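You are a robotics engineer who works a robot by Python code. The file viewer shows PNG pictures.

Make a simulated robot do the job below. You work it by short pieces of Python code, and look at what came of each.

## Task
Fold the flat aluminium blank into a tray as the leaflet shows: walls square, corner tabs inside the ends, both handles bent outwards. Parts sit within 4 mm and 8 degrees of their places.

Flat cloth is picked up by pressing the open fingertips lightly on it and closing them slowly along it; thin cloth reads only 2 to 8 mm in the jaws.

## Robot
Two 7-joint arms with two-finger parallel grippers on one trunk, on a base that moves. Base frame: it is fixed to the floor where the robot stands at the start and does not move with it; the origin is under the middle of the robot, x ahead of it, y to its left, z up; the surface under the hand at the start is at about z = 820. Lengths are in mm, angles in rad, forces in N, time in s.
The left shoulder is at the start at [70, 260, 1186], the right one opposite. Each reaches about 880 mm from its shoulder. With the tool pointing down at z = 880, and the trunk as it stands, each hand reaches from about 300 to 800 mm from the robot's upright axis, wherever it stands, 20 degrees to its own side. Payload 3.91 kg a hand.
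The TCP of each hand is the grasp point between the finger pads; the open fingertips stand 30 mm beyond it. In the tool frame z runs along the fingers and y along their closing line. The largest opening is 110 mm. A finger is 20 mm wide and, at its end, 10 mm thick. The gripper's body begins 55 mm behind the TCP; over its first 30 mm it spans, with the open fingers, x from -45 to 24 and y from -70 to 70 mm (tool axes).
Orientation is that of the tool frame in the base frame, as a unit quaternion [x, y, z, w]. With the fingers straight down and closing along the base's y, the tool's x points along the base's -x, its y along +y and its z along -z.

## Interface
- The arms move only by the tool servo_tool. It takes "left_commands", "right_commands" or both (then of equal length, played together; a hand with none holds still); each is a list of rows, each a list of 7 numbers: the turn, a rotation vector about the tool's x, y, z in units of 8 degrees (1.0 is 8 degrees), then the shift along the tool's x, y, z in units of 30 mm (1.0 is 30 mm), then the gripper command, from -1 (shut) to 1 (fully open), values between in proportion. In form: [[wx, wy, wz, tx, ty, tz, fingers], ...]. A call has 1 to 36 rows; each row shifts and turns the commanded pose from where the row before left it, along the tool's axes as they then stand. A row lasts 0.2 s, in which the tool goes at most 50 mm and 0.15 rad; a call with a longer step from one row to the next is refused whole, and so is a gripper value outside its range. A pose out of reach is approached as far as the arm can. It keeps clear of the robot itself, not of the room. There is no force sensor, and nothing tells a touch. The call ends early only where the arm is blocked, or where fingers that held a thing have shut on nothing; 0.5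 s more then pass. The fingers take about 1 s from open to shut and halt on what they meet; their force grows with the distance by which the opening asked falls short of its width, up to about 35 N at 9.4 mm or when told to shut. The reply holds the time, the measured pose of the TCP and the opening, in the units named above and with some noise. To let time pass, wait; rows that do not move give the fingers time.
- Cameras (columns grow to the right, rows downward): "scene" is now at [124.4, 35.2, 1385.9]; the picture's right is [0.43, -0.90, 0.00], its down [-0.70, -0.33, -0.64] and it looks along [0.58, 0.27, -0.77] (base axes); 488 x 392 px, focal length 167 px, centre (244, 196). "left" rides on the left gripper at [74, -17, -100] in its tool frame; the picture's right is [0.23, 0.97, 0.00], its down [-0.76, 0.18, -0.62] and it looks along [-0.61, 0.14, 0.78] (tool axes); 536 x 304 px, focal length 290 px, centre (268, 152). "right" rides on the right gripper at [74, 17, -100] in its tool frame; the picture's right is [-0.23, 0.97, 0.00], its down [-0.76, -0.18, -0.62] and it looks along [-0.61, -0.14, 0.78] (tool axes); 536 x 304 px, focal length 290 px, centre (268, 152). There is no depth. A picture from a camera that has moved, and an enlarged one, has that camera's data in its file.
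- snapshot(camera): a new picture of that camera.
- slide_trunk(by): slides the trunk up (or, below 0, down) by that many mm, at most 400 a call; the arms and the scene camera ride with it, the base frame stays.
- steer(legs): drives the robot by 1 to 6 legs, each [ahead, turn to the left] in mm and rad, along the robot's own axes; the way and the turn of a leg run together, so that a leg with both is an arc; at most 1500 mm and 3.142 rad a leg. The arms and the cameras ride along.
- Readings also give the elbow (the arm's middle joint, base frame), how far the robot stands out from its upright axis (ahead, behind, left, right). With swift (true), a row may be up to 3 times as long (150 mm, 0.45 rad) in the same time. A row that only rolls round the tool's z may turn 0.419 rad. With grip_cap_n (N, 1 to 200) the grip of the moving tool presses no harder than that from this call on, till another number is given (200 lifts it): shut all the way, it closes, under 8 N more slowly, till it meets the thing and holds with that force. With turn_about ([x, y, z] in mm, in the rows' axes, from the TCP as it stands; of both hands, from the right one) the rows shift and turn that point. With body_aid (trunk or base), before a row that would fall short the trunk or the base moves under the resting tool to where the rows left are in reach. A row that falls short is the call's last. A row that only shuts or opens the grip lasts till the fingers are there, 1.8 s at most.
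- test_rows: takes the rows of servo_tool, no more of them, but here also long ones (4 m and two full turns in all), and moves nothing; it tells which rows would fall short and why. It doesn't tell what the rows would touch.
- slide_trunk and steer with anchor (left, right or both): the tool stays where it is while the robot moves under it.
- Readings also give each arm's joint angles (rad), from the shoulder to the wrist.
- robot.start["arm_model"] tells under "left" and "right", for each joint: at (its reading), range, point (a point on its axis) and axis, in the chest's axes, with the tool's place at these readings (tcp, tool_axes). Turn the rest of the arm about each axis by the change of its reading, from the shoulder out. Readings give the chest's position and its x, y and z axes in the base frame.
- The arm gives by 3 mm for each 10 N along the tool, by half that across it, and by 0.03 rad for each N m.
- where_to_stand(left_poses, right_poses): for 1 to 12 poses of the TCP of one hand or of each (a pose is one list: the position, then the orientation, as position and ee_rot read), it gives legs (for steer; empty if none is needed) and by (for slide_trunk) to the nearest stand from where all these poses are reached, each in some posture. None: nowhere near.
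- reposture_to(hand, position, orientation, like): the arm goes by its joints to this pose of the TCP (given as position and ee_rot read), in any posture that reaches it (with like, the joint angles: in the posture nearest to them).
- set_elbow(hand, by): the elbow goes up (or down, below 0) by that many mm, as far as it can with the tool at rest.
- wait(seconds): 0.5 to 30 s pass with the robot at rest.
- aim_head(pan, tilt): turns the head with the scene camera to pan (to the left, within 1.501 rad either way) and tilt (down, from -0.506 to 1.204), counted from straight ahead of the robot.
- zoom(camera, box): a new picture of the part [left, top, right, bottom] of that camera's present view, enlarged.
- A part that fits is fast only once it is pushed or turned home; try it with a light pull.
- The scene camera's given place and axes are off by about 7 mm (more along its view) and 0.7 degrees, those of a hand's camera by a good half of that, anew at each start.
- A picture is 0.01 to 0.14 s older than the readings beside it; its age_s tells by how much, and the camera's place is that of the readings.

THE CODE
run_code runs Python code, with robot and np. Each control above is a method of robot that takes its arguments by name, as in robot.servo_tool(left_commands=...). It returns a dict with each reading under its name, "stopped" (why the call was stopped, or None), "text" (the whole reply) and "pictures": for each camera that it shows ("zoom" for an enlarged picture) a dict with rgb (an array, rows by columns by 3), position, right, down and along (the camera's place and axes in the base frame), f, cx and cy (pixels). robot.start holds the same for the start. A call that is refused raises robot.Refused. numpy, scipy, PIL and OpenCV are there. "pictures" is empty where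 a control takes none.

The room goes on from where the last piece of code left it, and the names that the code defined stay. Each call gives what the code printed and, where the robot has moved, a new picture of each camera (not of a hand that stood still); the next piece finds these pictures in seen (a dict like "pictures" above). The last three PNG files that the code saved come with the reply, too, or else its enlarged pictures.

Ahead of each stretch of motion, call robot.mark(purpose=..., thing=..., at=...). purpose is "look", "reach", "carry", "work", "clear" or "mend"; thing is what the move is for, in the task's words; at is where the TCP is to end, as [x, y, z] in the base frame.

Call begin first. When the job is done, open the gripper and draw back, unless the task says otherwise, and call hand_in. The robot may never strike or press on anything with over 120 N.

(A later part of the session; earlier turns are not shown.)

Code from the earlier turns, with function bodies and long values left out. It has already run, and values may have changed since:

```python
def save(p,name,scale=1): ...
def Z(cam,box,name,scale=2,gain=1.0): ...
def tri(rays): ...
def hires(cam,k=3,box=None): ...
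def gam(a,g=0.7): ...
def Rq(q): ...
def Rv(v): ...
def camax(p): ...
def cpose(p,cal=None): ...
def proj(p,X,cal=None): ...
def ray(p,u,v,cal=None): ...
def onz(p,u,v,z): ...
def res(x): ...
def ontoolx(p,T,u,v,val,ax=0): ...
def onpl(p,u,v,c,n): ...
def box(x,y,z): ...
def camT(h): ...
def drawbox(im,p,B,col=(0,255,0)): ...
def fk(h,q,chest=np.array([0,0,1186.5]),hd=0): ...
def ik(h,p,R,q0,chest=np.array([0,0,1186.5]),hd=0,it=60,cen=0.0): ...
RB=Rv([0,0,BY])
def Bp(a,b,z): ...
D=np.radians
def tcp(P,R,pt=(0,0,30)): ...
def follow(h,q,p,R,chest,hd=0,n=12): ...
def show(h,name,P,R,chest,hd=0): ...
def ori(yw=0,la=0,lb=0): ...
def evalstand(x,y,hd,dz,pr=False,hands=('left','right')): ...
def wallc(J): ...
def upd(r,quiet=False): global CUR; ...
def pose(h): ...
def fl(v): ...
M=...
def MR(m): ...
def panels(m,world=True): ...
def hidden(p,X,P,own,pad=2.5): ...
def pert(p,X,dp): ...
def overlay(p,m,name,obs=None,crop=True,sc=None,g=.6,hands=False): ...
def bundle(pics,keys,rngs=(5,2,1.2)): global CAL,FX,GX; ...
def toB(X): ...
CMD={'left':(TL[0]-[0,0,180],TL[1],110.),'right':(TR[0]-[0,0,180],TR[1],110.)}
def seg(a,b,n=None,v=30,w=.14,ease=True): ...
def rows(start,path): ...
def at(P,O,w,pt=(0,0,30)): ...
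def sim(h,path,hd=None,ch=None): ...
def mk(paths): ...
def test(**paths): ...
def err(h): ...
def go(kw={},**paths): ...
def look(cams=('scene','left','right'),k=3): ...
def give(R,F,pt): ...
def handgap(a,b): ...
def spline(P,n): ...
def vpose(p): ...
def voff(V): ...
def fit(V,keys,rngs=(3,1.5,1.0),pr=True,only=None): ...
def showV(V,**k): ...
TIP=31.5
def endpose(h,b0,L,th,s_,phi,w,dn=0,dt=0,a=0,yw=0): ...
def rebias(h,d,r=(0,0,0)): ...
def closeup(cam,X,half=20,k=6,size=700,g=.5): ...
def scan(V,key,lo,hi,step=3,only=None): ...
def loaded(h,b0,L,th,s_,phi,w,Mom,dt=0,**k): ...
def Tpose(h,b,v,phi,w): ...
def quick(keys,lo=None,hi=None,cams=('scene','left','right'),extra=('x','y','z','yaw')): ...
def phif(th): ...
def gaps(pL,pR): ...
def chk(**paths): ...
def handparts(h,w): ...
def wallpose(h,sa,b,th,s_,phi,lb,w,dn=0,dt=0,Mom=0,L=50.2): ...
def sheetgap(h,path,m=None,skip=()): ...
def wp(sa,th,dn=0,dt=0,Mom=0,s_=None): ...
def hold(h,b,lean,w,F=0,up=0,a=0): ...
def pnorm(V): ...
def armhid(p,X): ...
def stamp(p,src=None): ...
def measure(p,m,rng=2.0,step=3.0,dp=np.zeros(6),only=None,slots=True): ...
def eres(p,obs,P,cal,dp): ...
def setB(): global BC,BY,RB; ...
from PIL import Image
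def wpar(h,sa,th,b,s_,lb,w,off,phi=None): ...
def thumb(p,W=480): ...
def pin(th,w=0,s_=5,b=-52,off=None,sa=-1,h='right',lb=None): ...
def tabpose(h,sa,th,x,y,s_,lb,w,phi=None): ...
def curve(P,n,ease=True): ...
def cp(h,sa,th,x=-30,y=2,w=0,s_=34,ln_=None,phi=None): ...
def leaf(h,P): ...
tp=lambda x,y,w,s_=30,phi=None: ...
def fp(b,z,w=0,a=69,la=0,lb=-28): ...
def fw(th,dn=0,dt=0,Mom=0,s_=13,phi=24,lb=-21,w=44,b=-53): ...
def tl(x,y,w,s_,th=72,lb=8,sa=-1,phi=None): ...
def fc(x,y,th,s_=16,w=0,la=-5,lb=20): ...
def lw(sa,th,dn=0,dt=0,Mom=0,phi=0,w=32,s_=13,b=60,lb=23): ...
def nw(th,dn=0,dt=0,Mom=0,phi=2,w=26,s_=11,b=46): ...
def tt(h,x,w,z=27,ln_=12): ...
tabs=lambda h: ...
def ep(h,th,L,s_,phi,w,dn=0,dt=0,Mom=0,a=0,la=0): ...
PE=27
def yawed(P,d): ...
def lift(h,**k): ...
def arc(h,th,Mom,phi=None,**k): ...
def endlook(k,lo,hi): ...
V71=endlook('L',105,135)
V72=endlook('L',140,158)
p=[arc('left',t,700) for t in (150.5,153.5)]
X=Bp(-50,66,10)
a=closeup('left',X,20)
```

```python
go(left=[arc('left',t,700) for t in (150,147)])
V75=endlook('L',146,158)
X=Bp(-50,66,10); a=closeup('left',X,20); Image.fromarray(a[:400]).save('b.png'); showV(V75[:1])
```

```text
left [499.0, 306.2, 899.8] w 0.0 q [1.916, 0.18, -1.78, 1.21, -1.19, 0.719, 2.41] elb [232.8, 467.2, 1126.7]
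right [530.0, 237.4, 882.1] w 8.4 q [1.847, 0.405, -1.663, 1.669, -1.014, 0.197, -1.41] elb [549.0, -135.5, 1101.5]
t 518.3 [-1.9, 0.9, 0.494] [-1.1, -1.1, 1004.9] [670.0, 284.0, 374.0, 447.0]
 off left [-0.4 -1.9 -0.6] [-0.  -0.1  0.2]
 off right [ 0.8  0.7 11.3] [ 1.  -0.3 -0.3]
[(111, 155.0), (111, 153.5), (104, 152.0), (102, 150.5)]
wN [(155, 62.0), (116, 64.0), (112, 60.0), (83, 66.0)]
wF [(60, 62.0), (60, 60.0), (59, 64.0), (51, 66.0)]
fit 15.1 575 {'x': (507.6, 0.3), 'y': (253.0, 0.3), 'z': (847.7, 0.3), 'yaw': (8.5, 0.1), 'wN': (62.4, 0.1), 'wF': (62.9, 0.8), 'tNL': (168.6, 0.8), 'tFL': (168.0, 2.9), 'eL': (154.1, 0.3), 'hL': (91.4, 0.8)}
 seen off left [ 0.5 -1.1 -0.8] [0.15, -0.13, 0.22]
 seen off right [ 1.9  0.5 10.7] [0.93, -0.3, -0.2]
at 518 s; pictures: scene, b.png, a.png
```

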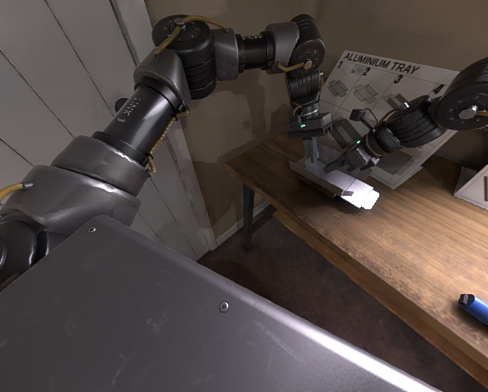

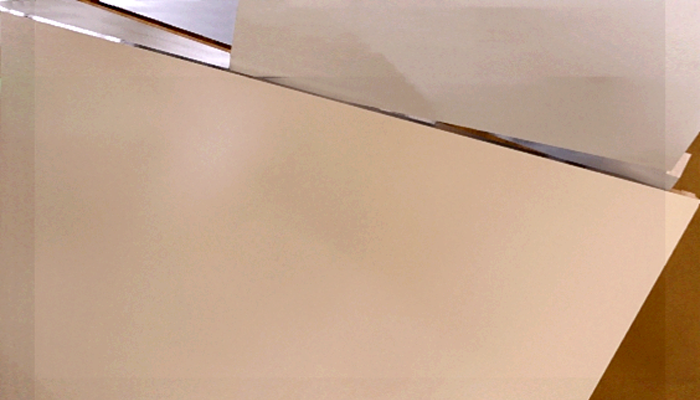

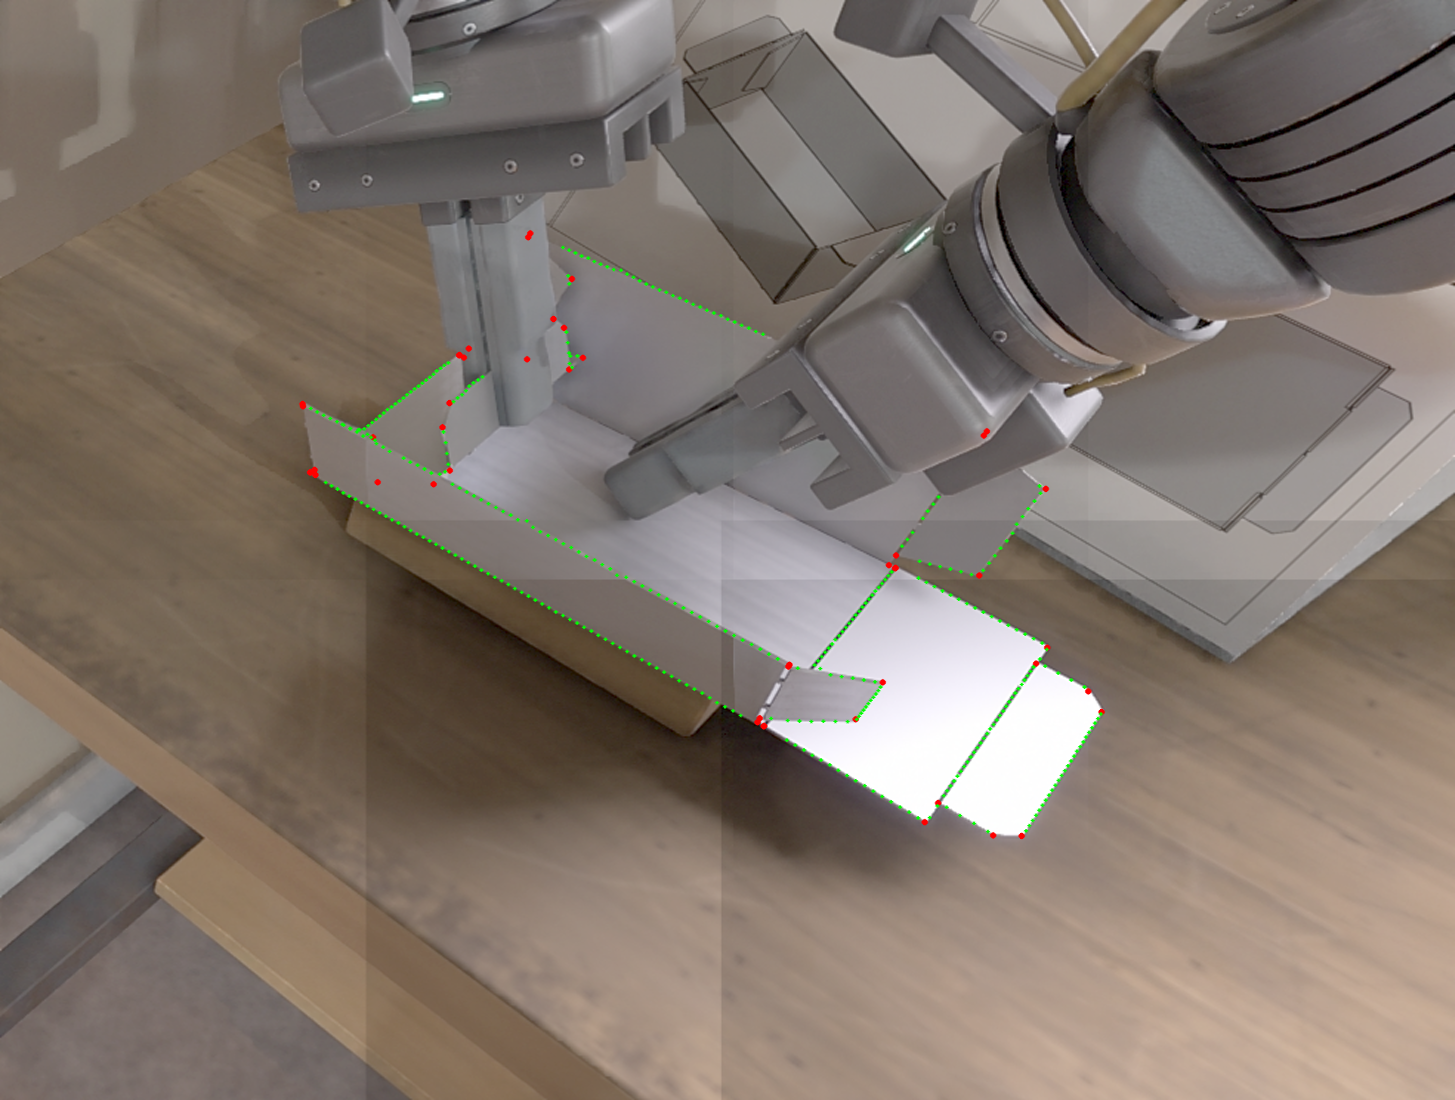

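```python
p=[arc('left',t,m,phi) for t,m,phi in ((144,350,27),(136,200,27),(127,150,28),(118,150,30),(110,120,32),(103,80,33),(98,30,33))]
def opened(P,w): return (P[0],P[1],w)
q=arc('left',96,0,33); q=(q[0]-q[1]@[0,0,6],q[1],30)
p+=[opened(p[-1],14),q,q]
chk(left=p); go(left=p)
M.update(eL=93,hL=45,tNL=103,tFL=103,wN=75,wF=75)
def full(keys):
    V=look(); fit(V,[],rngs=(3,1.2),pr=False)
    for k,(lo,hi,st) in keys.items(): scan(V,k,lo,hi,st)
    fit(V,['x','y','z','yaw']+list(keys),rngs=(3,1.8,1.1)); return V
V76=full(dict(wN=(64,90,2),wF=(64,90,2),eL=(80,104,2),hL=(25,65,3),tNL=(80,130,3),tFL=(80,130,3))); showV(V76[:2])
```

```text
sim left 10 q [1.95, 0.26, -1.82, 1.13, -1.21, 0.88, 2.28] err 0.0 wall 67 leaflet 162 lowest 872 elb [ 212.2  486.9 1136.8]
  [(0, 45, 29), (0, 50, 35), (0, 56, 41), (0, 62, 45), (0, 69, 48), (0, 75, 50), (0, 79, 51), (0, 79, 51), (0, 84, 56), (0, 84, 56)]
gaps [34, 37, 41, 50, 59, 67, 71, 71, 75, 75]
every row is in reach
left [493.5, 353.1, 929.4] w 30.3 q [1.948, 0.246, -1.82, 1.112, -1.216, 0.881, 2.272] elb [212.0, 485.6, 1134.2]
right [530.1, 237.5, 882.1] w 8.4 q [1.847, 0.405, -1.663, 1.669, -1.014, 0.195, -1.408] elb [549.8, -134.3, 1099.3]
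t 520.7 [-1.9, 0.9, 0.494] [-1.1, -0.9, 1005.0] [696.0, 284.0, 402.0, 447.0]
 off left [ 1.   0.2 -0.4] [0.2 0.2 0.1]
 off right [ 0.9  0.8 11.3] [ 1.  -0.2 -0.1]
wN [(157, 76.0), (112, 74.0), (102, 72.0), (86, 88.0)]
wF [(88, 74.0), (86, 76.0), (81, 72.0), (54, 78.0)]
eL [(41, 92.0), (38, 90.0), (35, 96.0), (35, 94.0)]
hL [(55, 43.0), (54, 40.0), (43, 37.0), (40, 58.0)]
tNL [(21, 104.0), (21, 101.0), (16, 98.0), (16, 95.0)]
tFL [(20, 101.0), (19, 119.0), (19, 116.0), (19, 113.0)]
fit 19.8 581 {'x': (507.5, 0.3), 'y': (253.0, 0.3), 'z': (847.7, 0.3), 'yaw': (8.4, 0.1), 'wN': (75.7, 0.2), 'wF': (76.5, 0.4), 'eL': (92.2, 0.3), 'hL': (42.5, 1.0), 'tNL': (101.7, 0.9), 'tFL': (101.6, 0.6)}
 seen off left [ 1.3 -0.1 -0.2] [0.11, 0.12, 0.13]
 seen off right [ 1.8  0.6 11. ] [0.92, -0.27, -0.24]
at 521 s; pictures: scene, left, a.png, b.png
```

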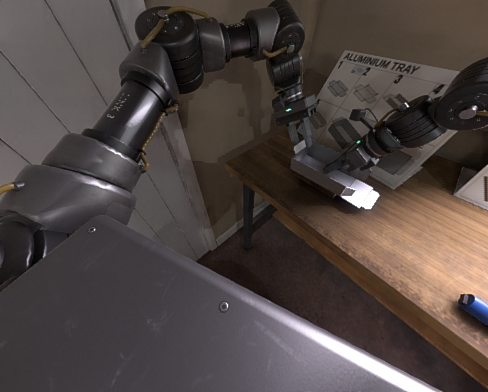

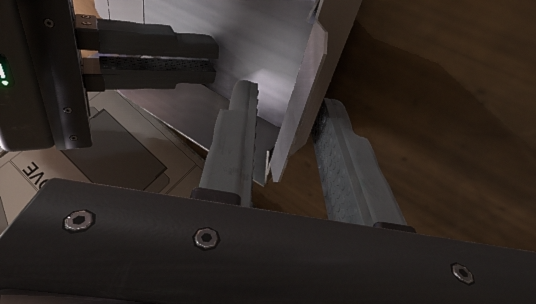

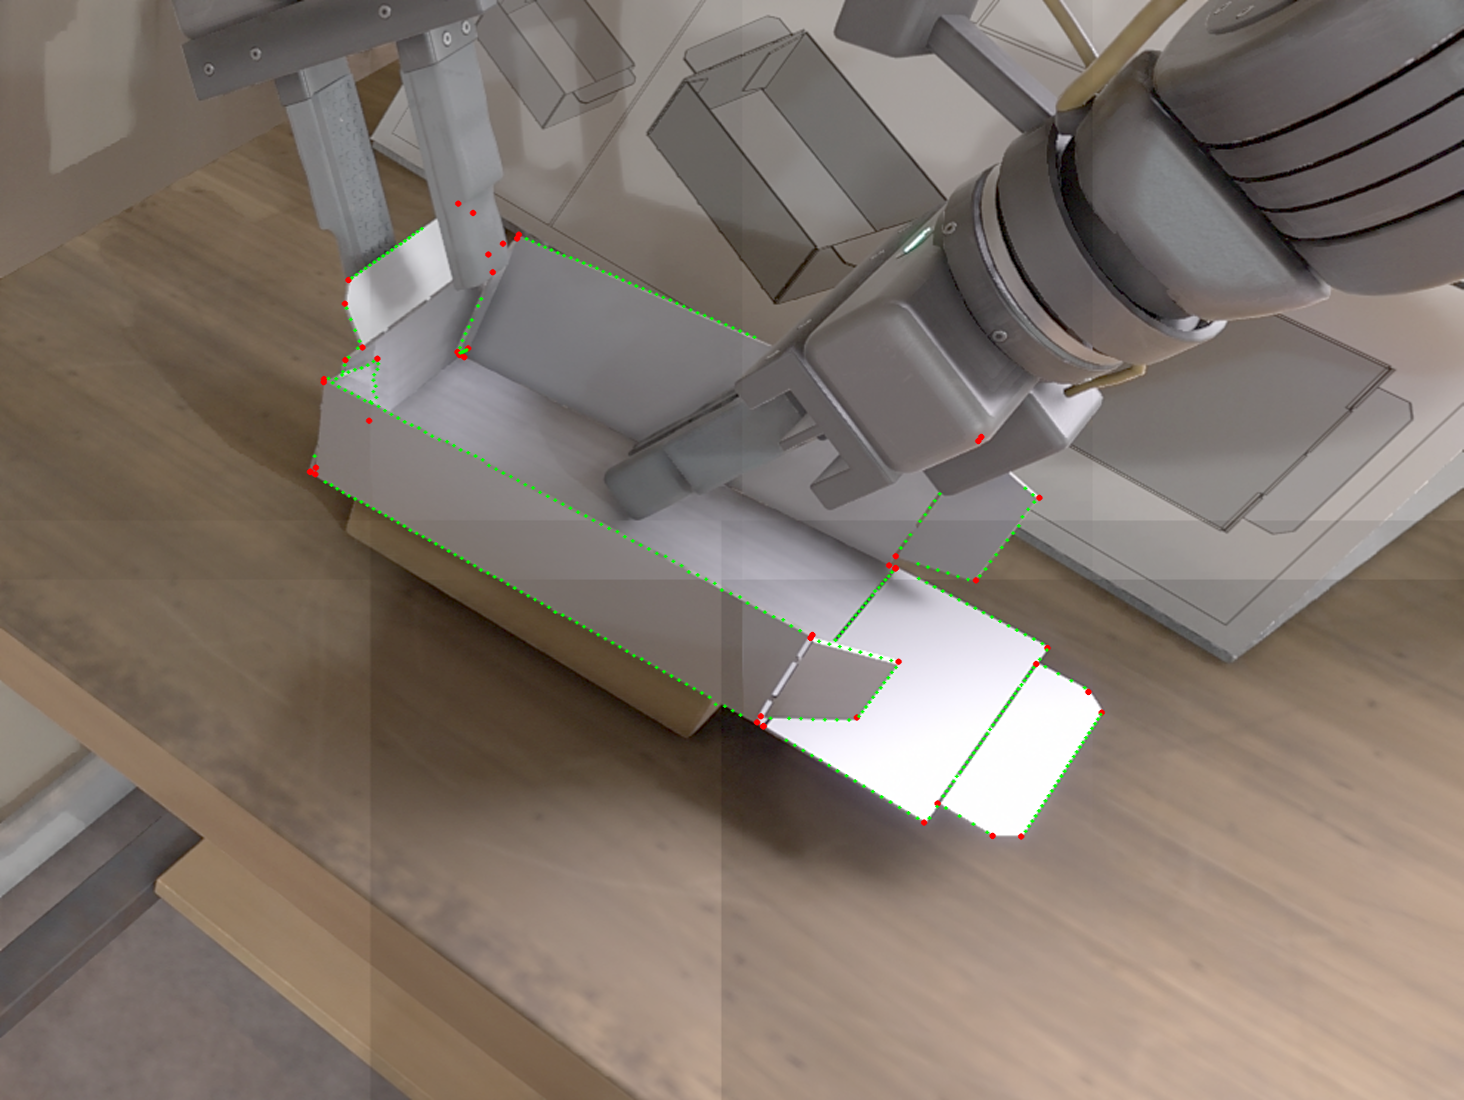

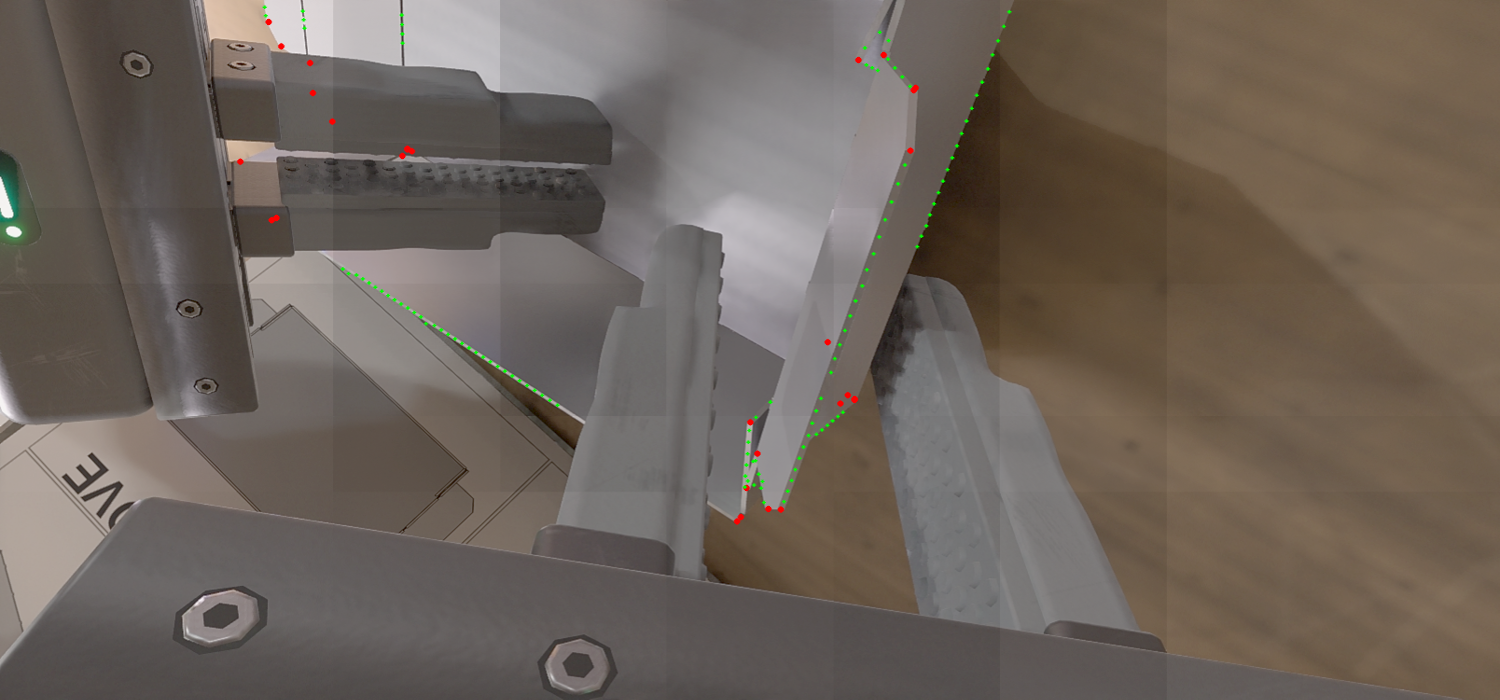

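```python
M['x'],M['y'],M['yaw']=507.4,253.0,8.42; setB()
c=CMD['left']; u1=(c[0]-c[1]@[0,0,24]+[0,0,3],Rv([0,0,D(-8)])@ori(0,0,29),30)
L0=hold('left',12,30,50,0,up=2); L1=hold('left',12,30,50,40)
pL=curve([c,u1,at((0,72,80),(-40,0,26),36),at((0,30,52),(-80,0,28),46),hold('left',14,30,50,up=18),L0],18)+seg(L0,L1,3)
def tr(x,w,z,ln_,a=0):
    p=Tpose('right',83+x,z,ln_,w); return (p[0]+RB@[a,0,0],p[1],w)
pR=[CMD['right']]*4+curve([CMD['right'],hold('right',-15,-30,8,up=10,a=19),tr(-40,30,56,30,12),tr(10,90,70,30,4),tr(38,110,60,30,3),tr(30,110,39,30,3),tr(17,110,17,30,3)],16)
ws=[8]*9+[30,60,90,110]+[110]*7; pR=[(p[0],p[1],w) for p,w in zip(pR,ws)]
chk(left=pL,right=pR); print(sheetgap('left',pL)); print(sheetgap('right',pR))
```

```text
sim left 21 q [1.99, 0.16, -2.06, 1.36, -0.7, 0.78, 1.17] err 0.0 wall 82 leaflet 115 lowest 839 elb [ 230.2  457.6 1145.2]
  [(-1, 91, 65), (-1, 97, 75), (-2, 100, 78), (-3, 98, 79), (-2, 93, 79), (-1, 86, 80), (0, 77, 80), (0, 70, 80), (0, 63, 78), (0, 55, 74), (0, 48, 68), (0, 40, 61), (0, 32, 54), (0, 23, 47), (0, 13, 37), (0, 7, 27), (0, 5, 18), (0, 4, 9), (0, 4, 5), (0, 4, 0), (0, 3, -4)]
sim right 20 q [1.89, 0.67, -1.64, 1.95, -1.06, 0.22, -1.39] err 0.0 wall 475 leaflet 71 lowest 839 elb [ 548.6 -239.  1101.3]
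  [(19, -4, -4), (19, -4, -4), (19, -4, -4), (19, -4, -4), (19, -5, 6), (19, -7, 16), (18, -11, 25), (17, -21, 34), (15, -34, 43), (13, -48, 50), (11, -62, 56), (8, -76, 62), (6, -92, 65), (4, -107, 66), (3, -125, 61), (3, -130, 54), (3, -125, 41), (3, -120, 30), (3, -114, 21), (3, -109, 13)]
gaps [75, 77, 76, 72, 67, 65, 68, 75, 77, 78, 82, 91, 102, 112, 122, 123, 115, 109, 103, 97, 98]
every row is in reach
['10 tipp/hL', '12 tipp/hL', '14 tipp/hL', '12 tipp/hL', '8 tipp/hL', '6 tipp/hL', '3 tipp/hL', '3 tipp/hL', '8 tipp/hL', '13 tipp/hL', '18 tipp/hL', '24 tipp/tFL', '28 tipp/wF', '26 tipm/wN', '23 tipm/wN', '20 tipm/wN', '13 tipm/base', '4 tipm/base', '1 tipm/base', '0 tipp/base', '0 tipp/base']
['0 tipp/base', '0 tipp/base', '0 tipp/base', '0 tipp/base', '1 tipm/base', '11 tipm/base', '20 tipm/base', '25 tipp/wF', '29 tipp/wF', '23 tipp/wF', '11 tipp/wF', '8 tipp/wF', '16 tipm/tNR', '21 tipm/tNR', '26 tipm/tNR', '23 tipp/tFR', '11 tipp/tFR', '6 tipp/tFR', '6 tipp/tFR', '6 tipp/tFR']
at 521 s; pictures: scene
```

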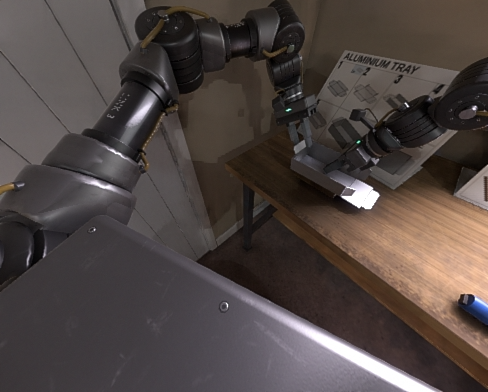

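```python
u1=(c[0]-c[1]@[0,0,20]+[0,0,9],Rv([0,0,D(-10)])@ori(0,0,29),30)
pL=curve([c,u1,at((0,70,87),(-42,0,26),36),at((0,30,54),(-80,0,28),46),hold('left',14,30,50,up=18),L0],18)+seg(L0,L1,3)
pR=[CMD['right']]*4+curve([CMD['right'],hold('right',-15,-30,8,up=10,a=19),tr(-42,30,60,30,11),tr(10,90,73,30,4),tr(38,110,60,30,3),tr(30,110,39,30,3),tr(17,110,17,30,3)],16)
pR=[(p[0],p[1],w) for p,w in zip(pR,ws)]
chk(left=pL,right=pR); print(sheetgap('left',pL[:12])); print(sheetgap('right',pR[8:14]))
robot.mark(purpose='reach',thing='tray floor and right corner tabs',at=fl(pR[-1][0]))
go(left=pL,right=pR)
V77=quick(['wN','wF','eL','hL','tNR','tFR','eR']); showV(V77[:1]+V77[2:])
```

```text
sim left 21 q [1.99, 0.16, -2.07, 1.36, -0.69, 0.78, 1.17] err 0.0 wall 84 leaflet 115 lowest 839 elb [ 230.1  457.5 1145.4]
  [(-1, 90, 66), (-2, 95, 76), (-3, 97, 81), (-3, 96, 83), (-3, 92, 85), (-2, 85, 86), (-1, 77, 87), (0, 69, 87), (0, 62, 85), (0, 54, 79), (0, 47, 72), (0, 39, 64), (0, 31, 55), (0, 22, 47), (0, 13, 37), (0, 7, 27), (0, 5, 18), (0, 4, 9), (0, 4, 5), (0, 4, 0), (0, 3, -4)]
sim right 20 q [1.89, 0.67, -1.64, 1.95, -1.06, 0.22, -1.39] err 0.0 wall 475 leaflet 71 lowest 839 elb [ 548.7 -239.  1101.2]
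  [(19, -4, -4), (19, -4, -4), (19, -4, -4), (19, -4, -4), (19, -5, 6), (19, -7, 16), (18, -11, 26), (16, -20, 36), (14, -32, 46), (12, -46, 54), (10, -60, 60), (7, -75, 65), (5, -91, 68), (4, -107, 69), (3, -124, 63), (3, -130, 54), (3, -125, 41), (3, -120, 30), (3, -114, 21), (3, -109, 13)]
gaps [73, 75, 74, 70, 66, 64, 67, 73, 77, 76, 80, 89, 101, 111, 122, 123, 116, 109, 103, 97, 98]
every row is in reach
['8 tipp/hL', '9 tipp/hL', '13 tipp/hL', '13 tipp/hL', '12 tipp/hL', '11 tipp/hL', '9 tipp/hL', '9 tipp/hL', '14 tipp/hL', '18 tipp/hL', '21 tipp/hL', '26 tipp/tFL']
['31 tipp/wF', '24 tipp/wF', '14 tipp/wF', '11 tipp/wF', '19 tipm/tNR', '23 tipm/tNR']
left [506.4, 272.5, 881.7] w 48.7 q [2.007, 0.15, -2.079, 1.346, -0.672, 0.812, 1.178] elb [230.9, 452.9, 1149.9]
right [528.2, 131.2, 888.2] w 109.9 q [1.883, 0.677, -1.641, 1.957, -1.059, 0.209, -1.389] elb [550.9, -237.5, 1102.2]
t 525.3 [-1.9, 0.9, 0.494] [-0.5, -0.1, 1006.2] [655.0, 284.0, 369.0, 539.0]
 off left [ 1.9  1.  10.9] [-0.2 -0.  -0.2]
 off right [-0.3  0.9  0.3] [ 0.1 -0.2 -0.1]
fit 18.2 684 {'x': (507.2, 0.4), 'y': (252.8, 0.3), 'z': (847.9, 0.3), 'yaw': (8.4, 0.1), 'wN': (76.2, 0.1), 'wF': (76.6, 0.3), 'eL': (91.5, 0.4), 'hL': (41.9, 0.9), 'tNR': (28.4, 0.5), 'tFR': (11.3, 0.6), 'eR': (-2.1, 0.1)}
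 seen off left [ 1.4  1.5 10.2] [-0.28, -0.08, 0.02]
 seen off right [0.1 0.7 0.5] [0.28, -0.18, -0.09]
at 525 s; pictures: scene, right, left, a.png, b.png
```

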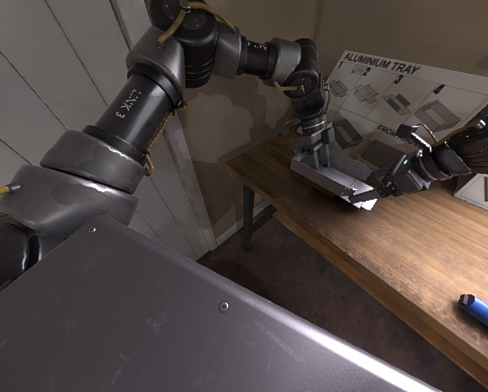

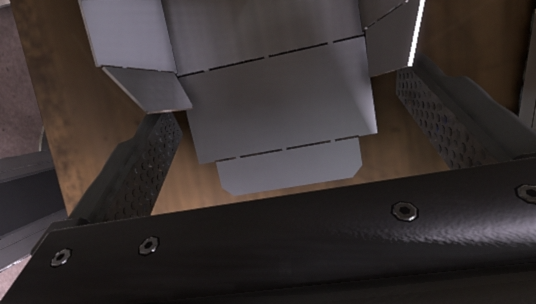

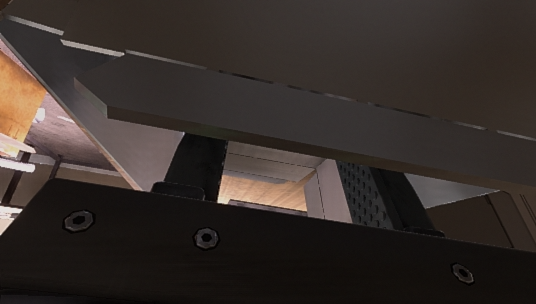

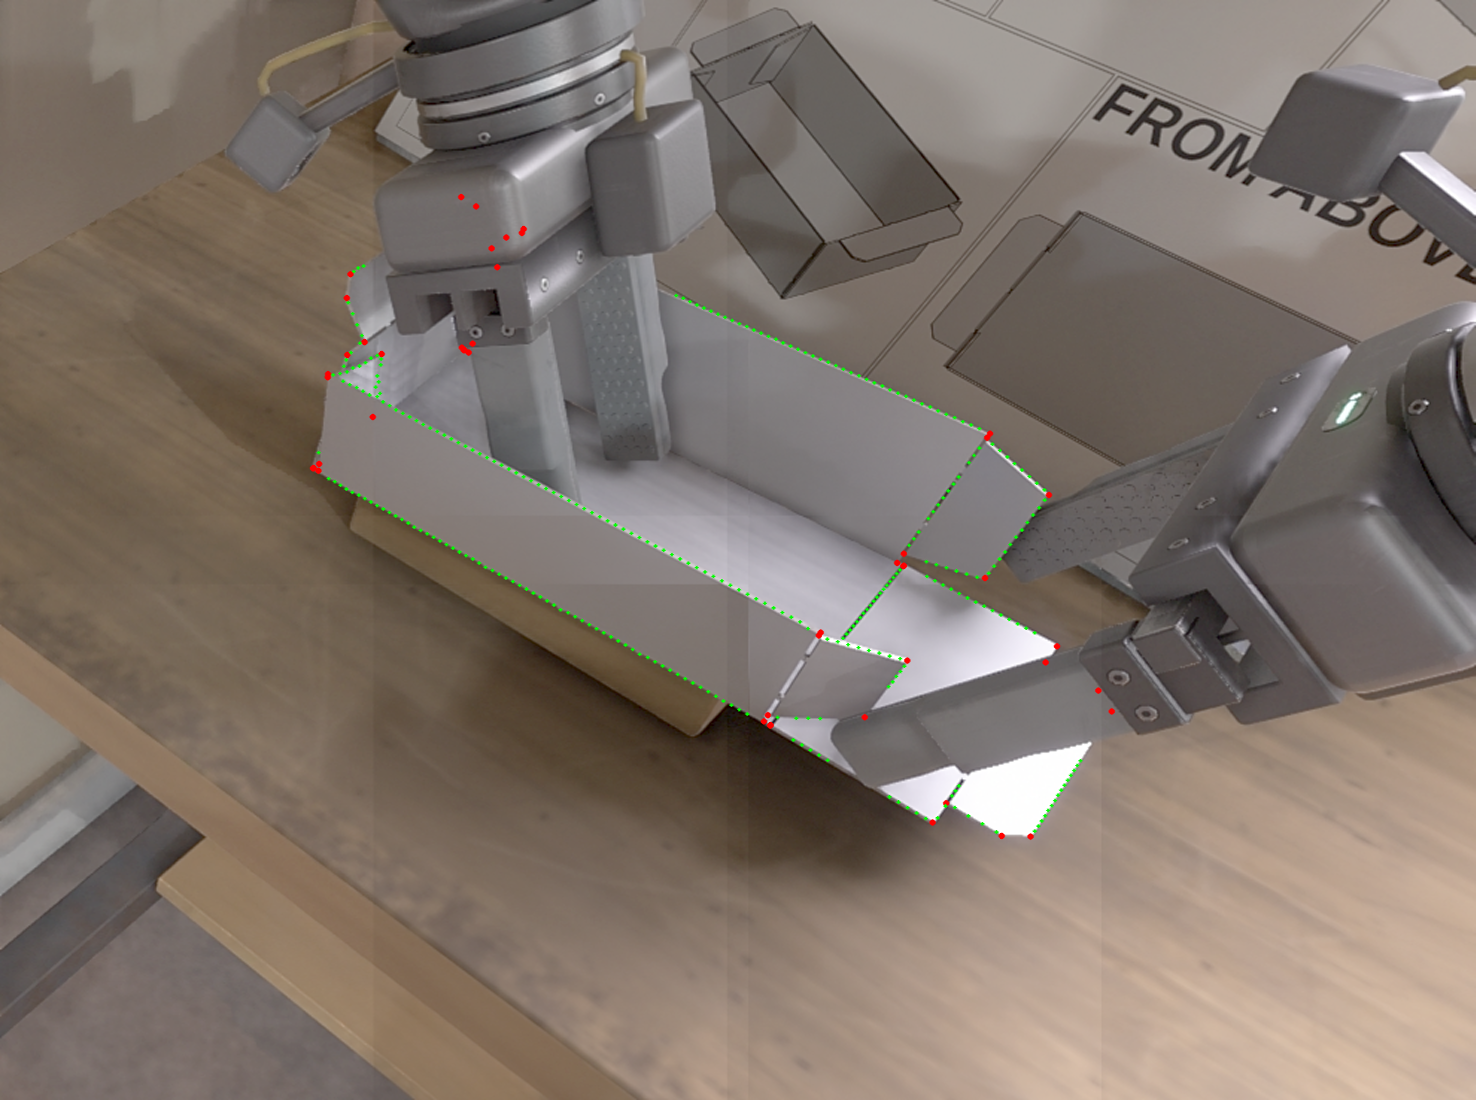

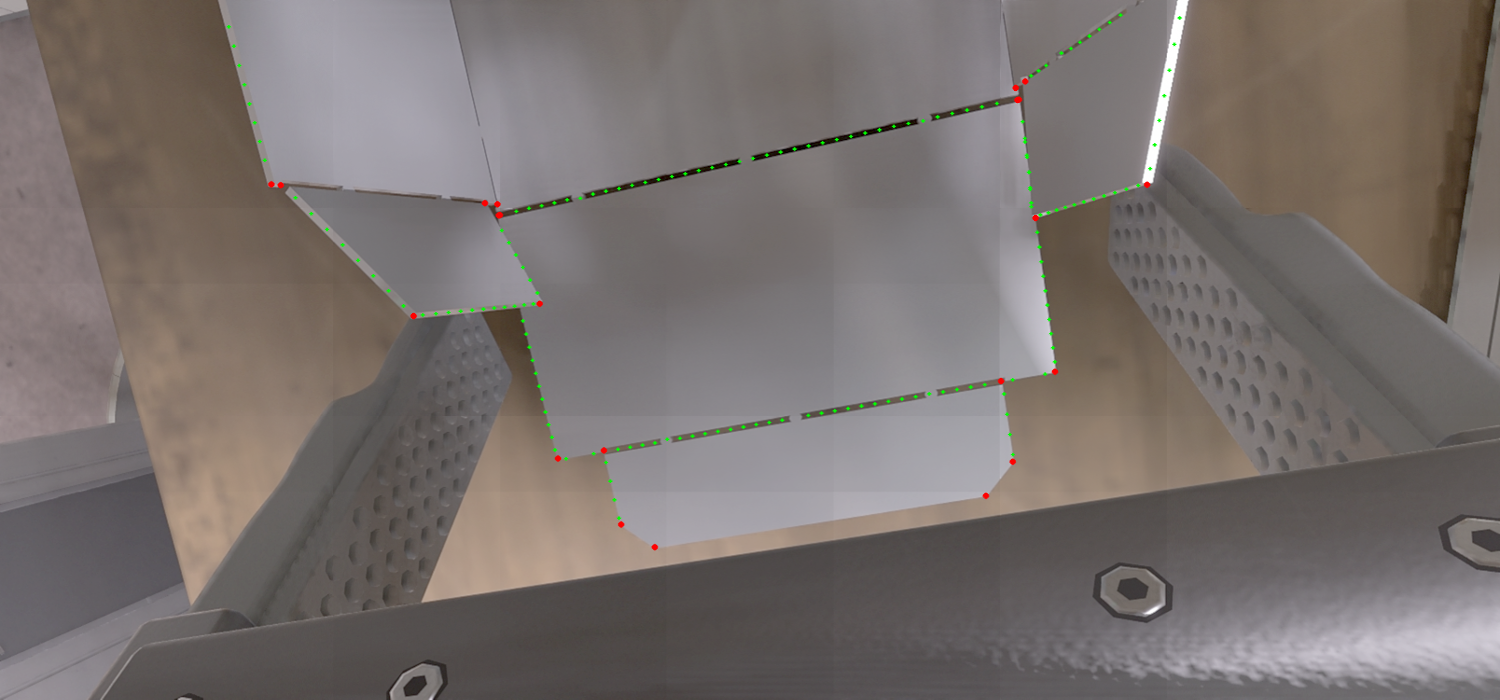

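```python
work=[tr(x,w,z,l,a) for x,w,z,l,a in ((16,98,18,29,3),(15,86,20,27,2),(13,72,22,24,1),(11,60,25,21,0),(8,60,27,18,0),(3,60,27,18,0),(-4,60,27,18,0),(-12,60,27,18,0),(-21,66,27,18,0),(-27,74,27,18,0),(-30,82,27,18,0))]
work+=[work[-1]]*5
assert chk(right=work)>18
robot.mark(purpose='work',thing='right corner tabs',at=fl(work[-1][0]))
go(right=work)
M.update(tNR=160,tFR=160,wN=73,wF=73)
V78=full(dict(wN=(60,90,2),wF=(60,90,2),tNR=(120,175,3),tFR=(120,175,3))); showV(V78[2:])
```

```text
sim right 16 q [1.98, 0.39, -1.69, 1.73, -1.22, 0.33, -1.36] err 0.0 wall 492 leaflet 77 lowest 857 elb [ 533.1 -140.  1145.3]
  [(3, -108, 14), (2, -108, 17), (1, -106, 19), (0, -104, 23), (0, -101, 25), (0, -96, 25), (0, -89, 25), (0, -81, 25), (0, -72, 25), (0, -66, 25), (0, -63, 25), (0, -63, 25), (0, -63, 25), (0, -63, 25), (0, -63, 25), (0, -63, 25)]
gaps [96, 94, 92, 90, 87, 83, 76, 68, 59, 54, 51, 51, 51, 51, 51, 51]
every row is in reach
left [506.4, 272.6, 881.7] w 48.7 q [2.005, 0.15, -2.079, 1.346, -0.672, 0.812, 1.178] elb [230.9, 452.9, 1149.9]
right [517.6, 182.4, 903.8] w 81.5 q [1.984, 0.393, -1.707, 1.733, -1.21, 0.33, -1.354] elb [533.7, -137.0, 1148.1]
t 528.6 [-1.9, 0.9, 0.494] [-0.6, -0.4, 1006.5] [655.0, 284.0, 369.0, 442.0]
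 off left [ 1.9  1.1 10.9] [-0.3 -0.  -0.2]
 off right [-0.2  0.9  1.3] [-0.2 -0.2  0. ]
wN [(161, 66.0), (136, 74.0), (134, 68.0), (132, 72.0)]
wF [(54, 70.0), (51, 72.0), (50, 74.0), (45, 62.0)]
tNR [(11, 156.0), (10, 159.0), (9, 153.0), (9, 150.0)]
tFR [(11, 162.0), (10, 165.0), (9, 156.0), (9, 153.0)]
fit 21.2 594 {'x': (507.0, 0.3), 'y': (252.9, 0.3), 'z': (847.9, 0.3), 'yaw': (8.4, 0.1), 'wN': (66.4, 0.2), 'wF': (71.5, 0.4), 'tNR': (157.3, 0.9), 'tFR': (165.5, 0.8)}
 seen off left [ 1.4  1.6 10.1] [-0.34, -0.05, 0.05]
 seen off right [-0.   0.5  1.5] [-0.19, -0.05, -0.06]
at 529 s; pictures: scene, right, a.png
```

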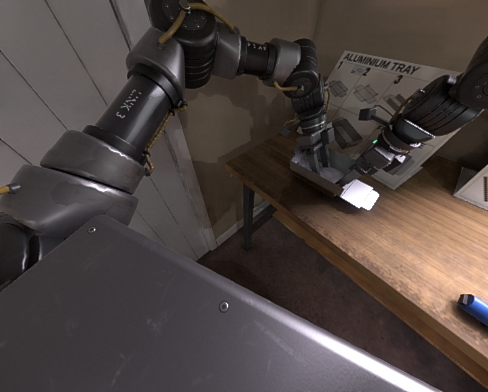

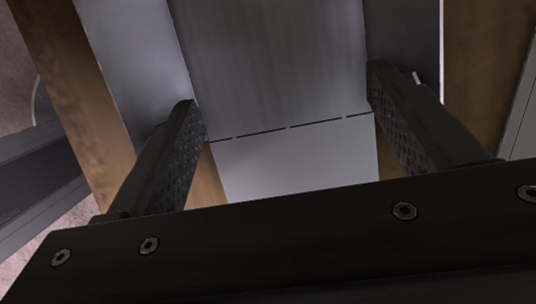

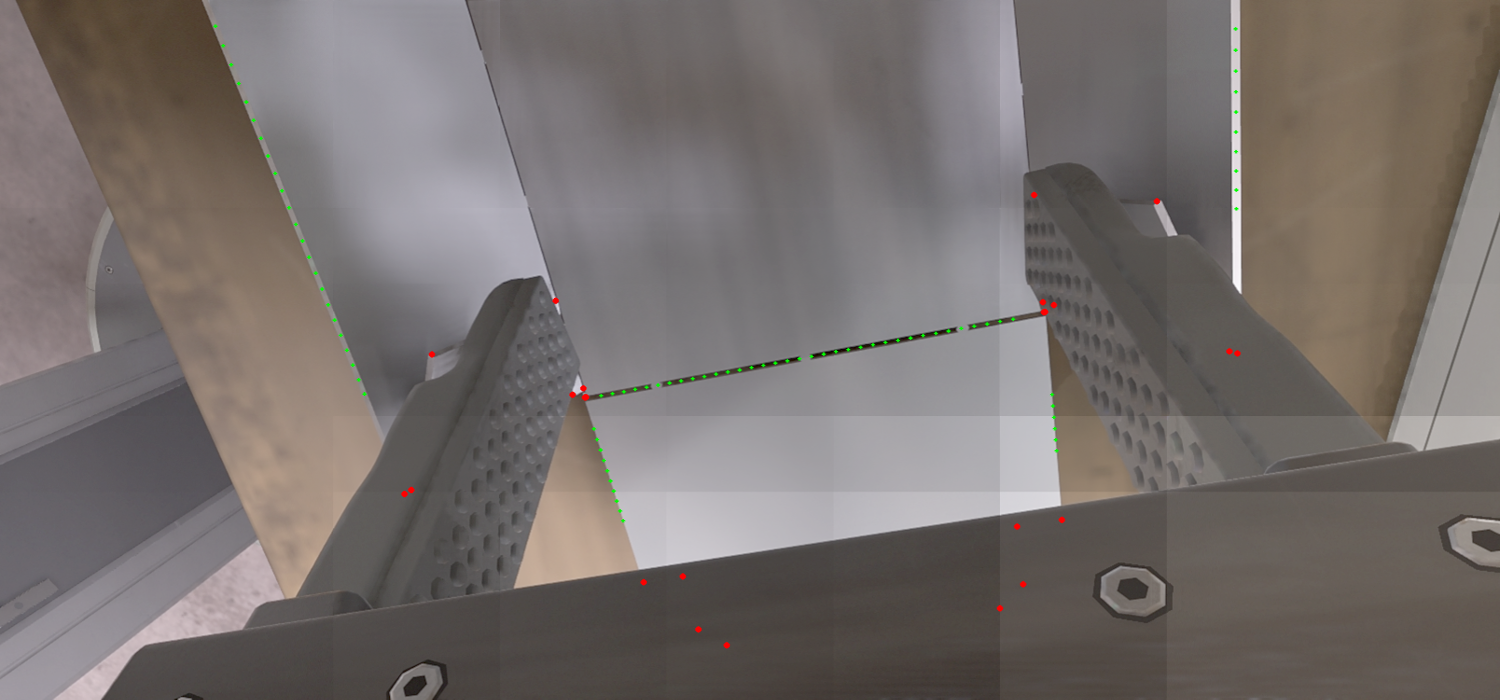

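```python
def ep(h,th,L,s_,phi,w,dn=0,dt=0,Mom=0,a=0,la=0):
    sg=1 if h=='left' else -1; f=np.array([np.sin(D(phi)),np.cos(D(phi))]); n=np.array([-f[1],f[0]])
    e=np.array([np.cos(D(th)),np.sin(D(th))]); tg=np.array([-e[1],e[0]]); T=L*e-s_*f+(dn-.75)*n+dt*tg
    pt=np.array([0,max(w,1)/2,TIP]); p,R,_=at((a,sg*(85+T[0]),T[1]-1),(0 if sg>0 else -180,la,sg*phi),w,pt); F=Mom/L
    return (p+give(R,(0,sg*tg[0]*F,tg[1]*F),pt-[0,0,s_]),R,w)
M['x'],M['y'],M['yaw']=507.1,252.9,8.42; setB()
e0=ep('right',-2.2,72,12,PE,44,-4)
out=[CMD['right']]*6+[tr(-29,66,29,18),tr(-27,50,34,18),tr(-23,40,42,18)]
reach=out+curve([out[-1],at((0,-84,56),(-106,0,-19),40),at((0,-122,52),(-138,0,-22),44),at((0,-149,24),(-170,0,-26),44),ep('right',-2.2,72,0,PE,44,-6),e0],17)
m2=dict(M,tNR=90,tFR=90,wN=76,wF=76)
chk(right=reach); print(sheetgap('right',reach[8:],m2))
sim('right',reach+lift('right')+[arc('right',t,600) for t in range(70,156,7)]); print(gaps([CMD['left']],[arc('right',t,600) for t in range(70,156,7)]))
robot.mark(purpose='reach',thing='right end',at=fl(e0[0]))
go(right=reach)
M.update(m2)
V79=full(dict(wN=(66,90,2),wF=(66,90,2),tNR=(60,120,3),tFR=(60,120,3),eR=(-6,3,1.5))); showV(V79[:1]+V79[2:])
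```

```text
sim right 26 q [1.8, 0.71, -1.54, 1.99, -1.19, 0.19, 0.15] err 0.1 wall 492 leaflet 81 lowest 828 elb [ 553.3 -250.8 1077.4]
  [(0, -63, 25), (0, -63, 25), (0, -63, 25), (0, -63, 25), (0, -63, 25), (0, -63, 25), (0, -64, 27), (0, -66, 32), (0, -70, 40), (0, -73, 46), (0, -77, 51), (0, -81, 55), (0, -87, 56), (0, -94, 56), (0, -102, 55), (0, -110, 54), (0, -118, 53), (0, -126, 51), (0, -133, 47), (0, -140, 42), (0, -146, 35), (0, -149, 28), (0, -148, 20), (0, -146, 9), (0, -142, 1), (0, -137, -5)]
gaps [51, 51, 51, 51, 51, 51, 53, 56, 64, 68, 72, 77, 81, 85, 90, 95, 100, 105, 110, 115, 118, 120, 118, 114, 109, 104]
every row is in reach
['5 tipp/tFR', '6 tipm/tNR', '6 tipm/tNR', '9 tipm/tNR', '11 tipp/tFR', '13 tipm/tNR', '16 tipm/tNR', '20 tipm/tNR', '24 tipm/tNR', '28 tipm/tNR', '33 tipm/tNR', '33 tipp/hR', '29 tipp/hR', '24 tipp/hR', '16 tipp/hR', '8 tipp/hR', '7 tipp/hR', '5 tipp/hR']
sim right 50 q [1.84, 0.45, -1.54, 1.77, -1.19, 0.2, 0.2] err 0.1 wall 492 leaflet 79 lowest 828 elb [ 549.5 -154.1 1101.2]
[102, 97, 92, 87, 81, 75, 69, 63, 57, 52, 46, 41, 36]
left [506.3, 272.5, 881.7] w 48.7 q [2.007, 0.15, -2.077, 1.347, -0.672, 0.812, 1.178] elb [230.9, 452.9, 1149.9]
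right [528.1, 107.6, 870.1] w 42.4 q [1.845, 0.714, -1.607, 2.002, -1.134, 0.185, 0.169] elb [552.9, -251.2, 1089.2]
t 534.3 [-1.9, 0.9, 0.494] [-0.6, -0.2, 1005.7] [655.0, 284.0, 370.0, 550.0]
 off left [ 1.8  1.  10.9] [-0.3 -0.  -0.2]
 off right [-0.5  3.6  0. ] [-0.  -0.4 -0.3]
wN [(185, 76.0), (161, 74.0), (136, 80.0), (132, 78.0)]
wF [(61, 76.0), (59, 80.0), (58, 82.0), (55, 78.0)]
tNR [(25, 81.0), (25, 78.0), (17, 87.0), (16, 84.0)]
tFR [(62, 93.0), (62, 90.0), (62, 87.0), (59, 96.0)]
eR [(51, -3.0), (48, -1.5), (44, -4.5), (41, 0.0)]
fit 29.5 645 {'x': (507.0, 0.3), 'y': (252.7, 0.3), 'z': (848.1, 0.3), 'yaw': (8.4, 0.1), 'wN': (76.3, 0.2), 'wF': (76.9, 0.3), 'tNR': (80.2, 0.5), 'tFR': (89.2, 0.6), 'eR': (-2.2, 0.1)}
 seen off left [ 1.1  1.2 10.3] [-0.35, -0.06, 0.03]
 seen off right [0.2 1.  0.1] [0.11, -0.39, -0.32]
at 534 s; pictures: scene, right, a.png, b.png
```

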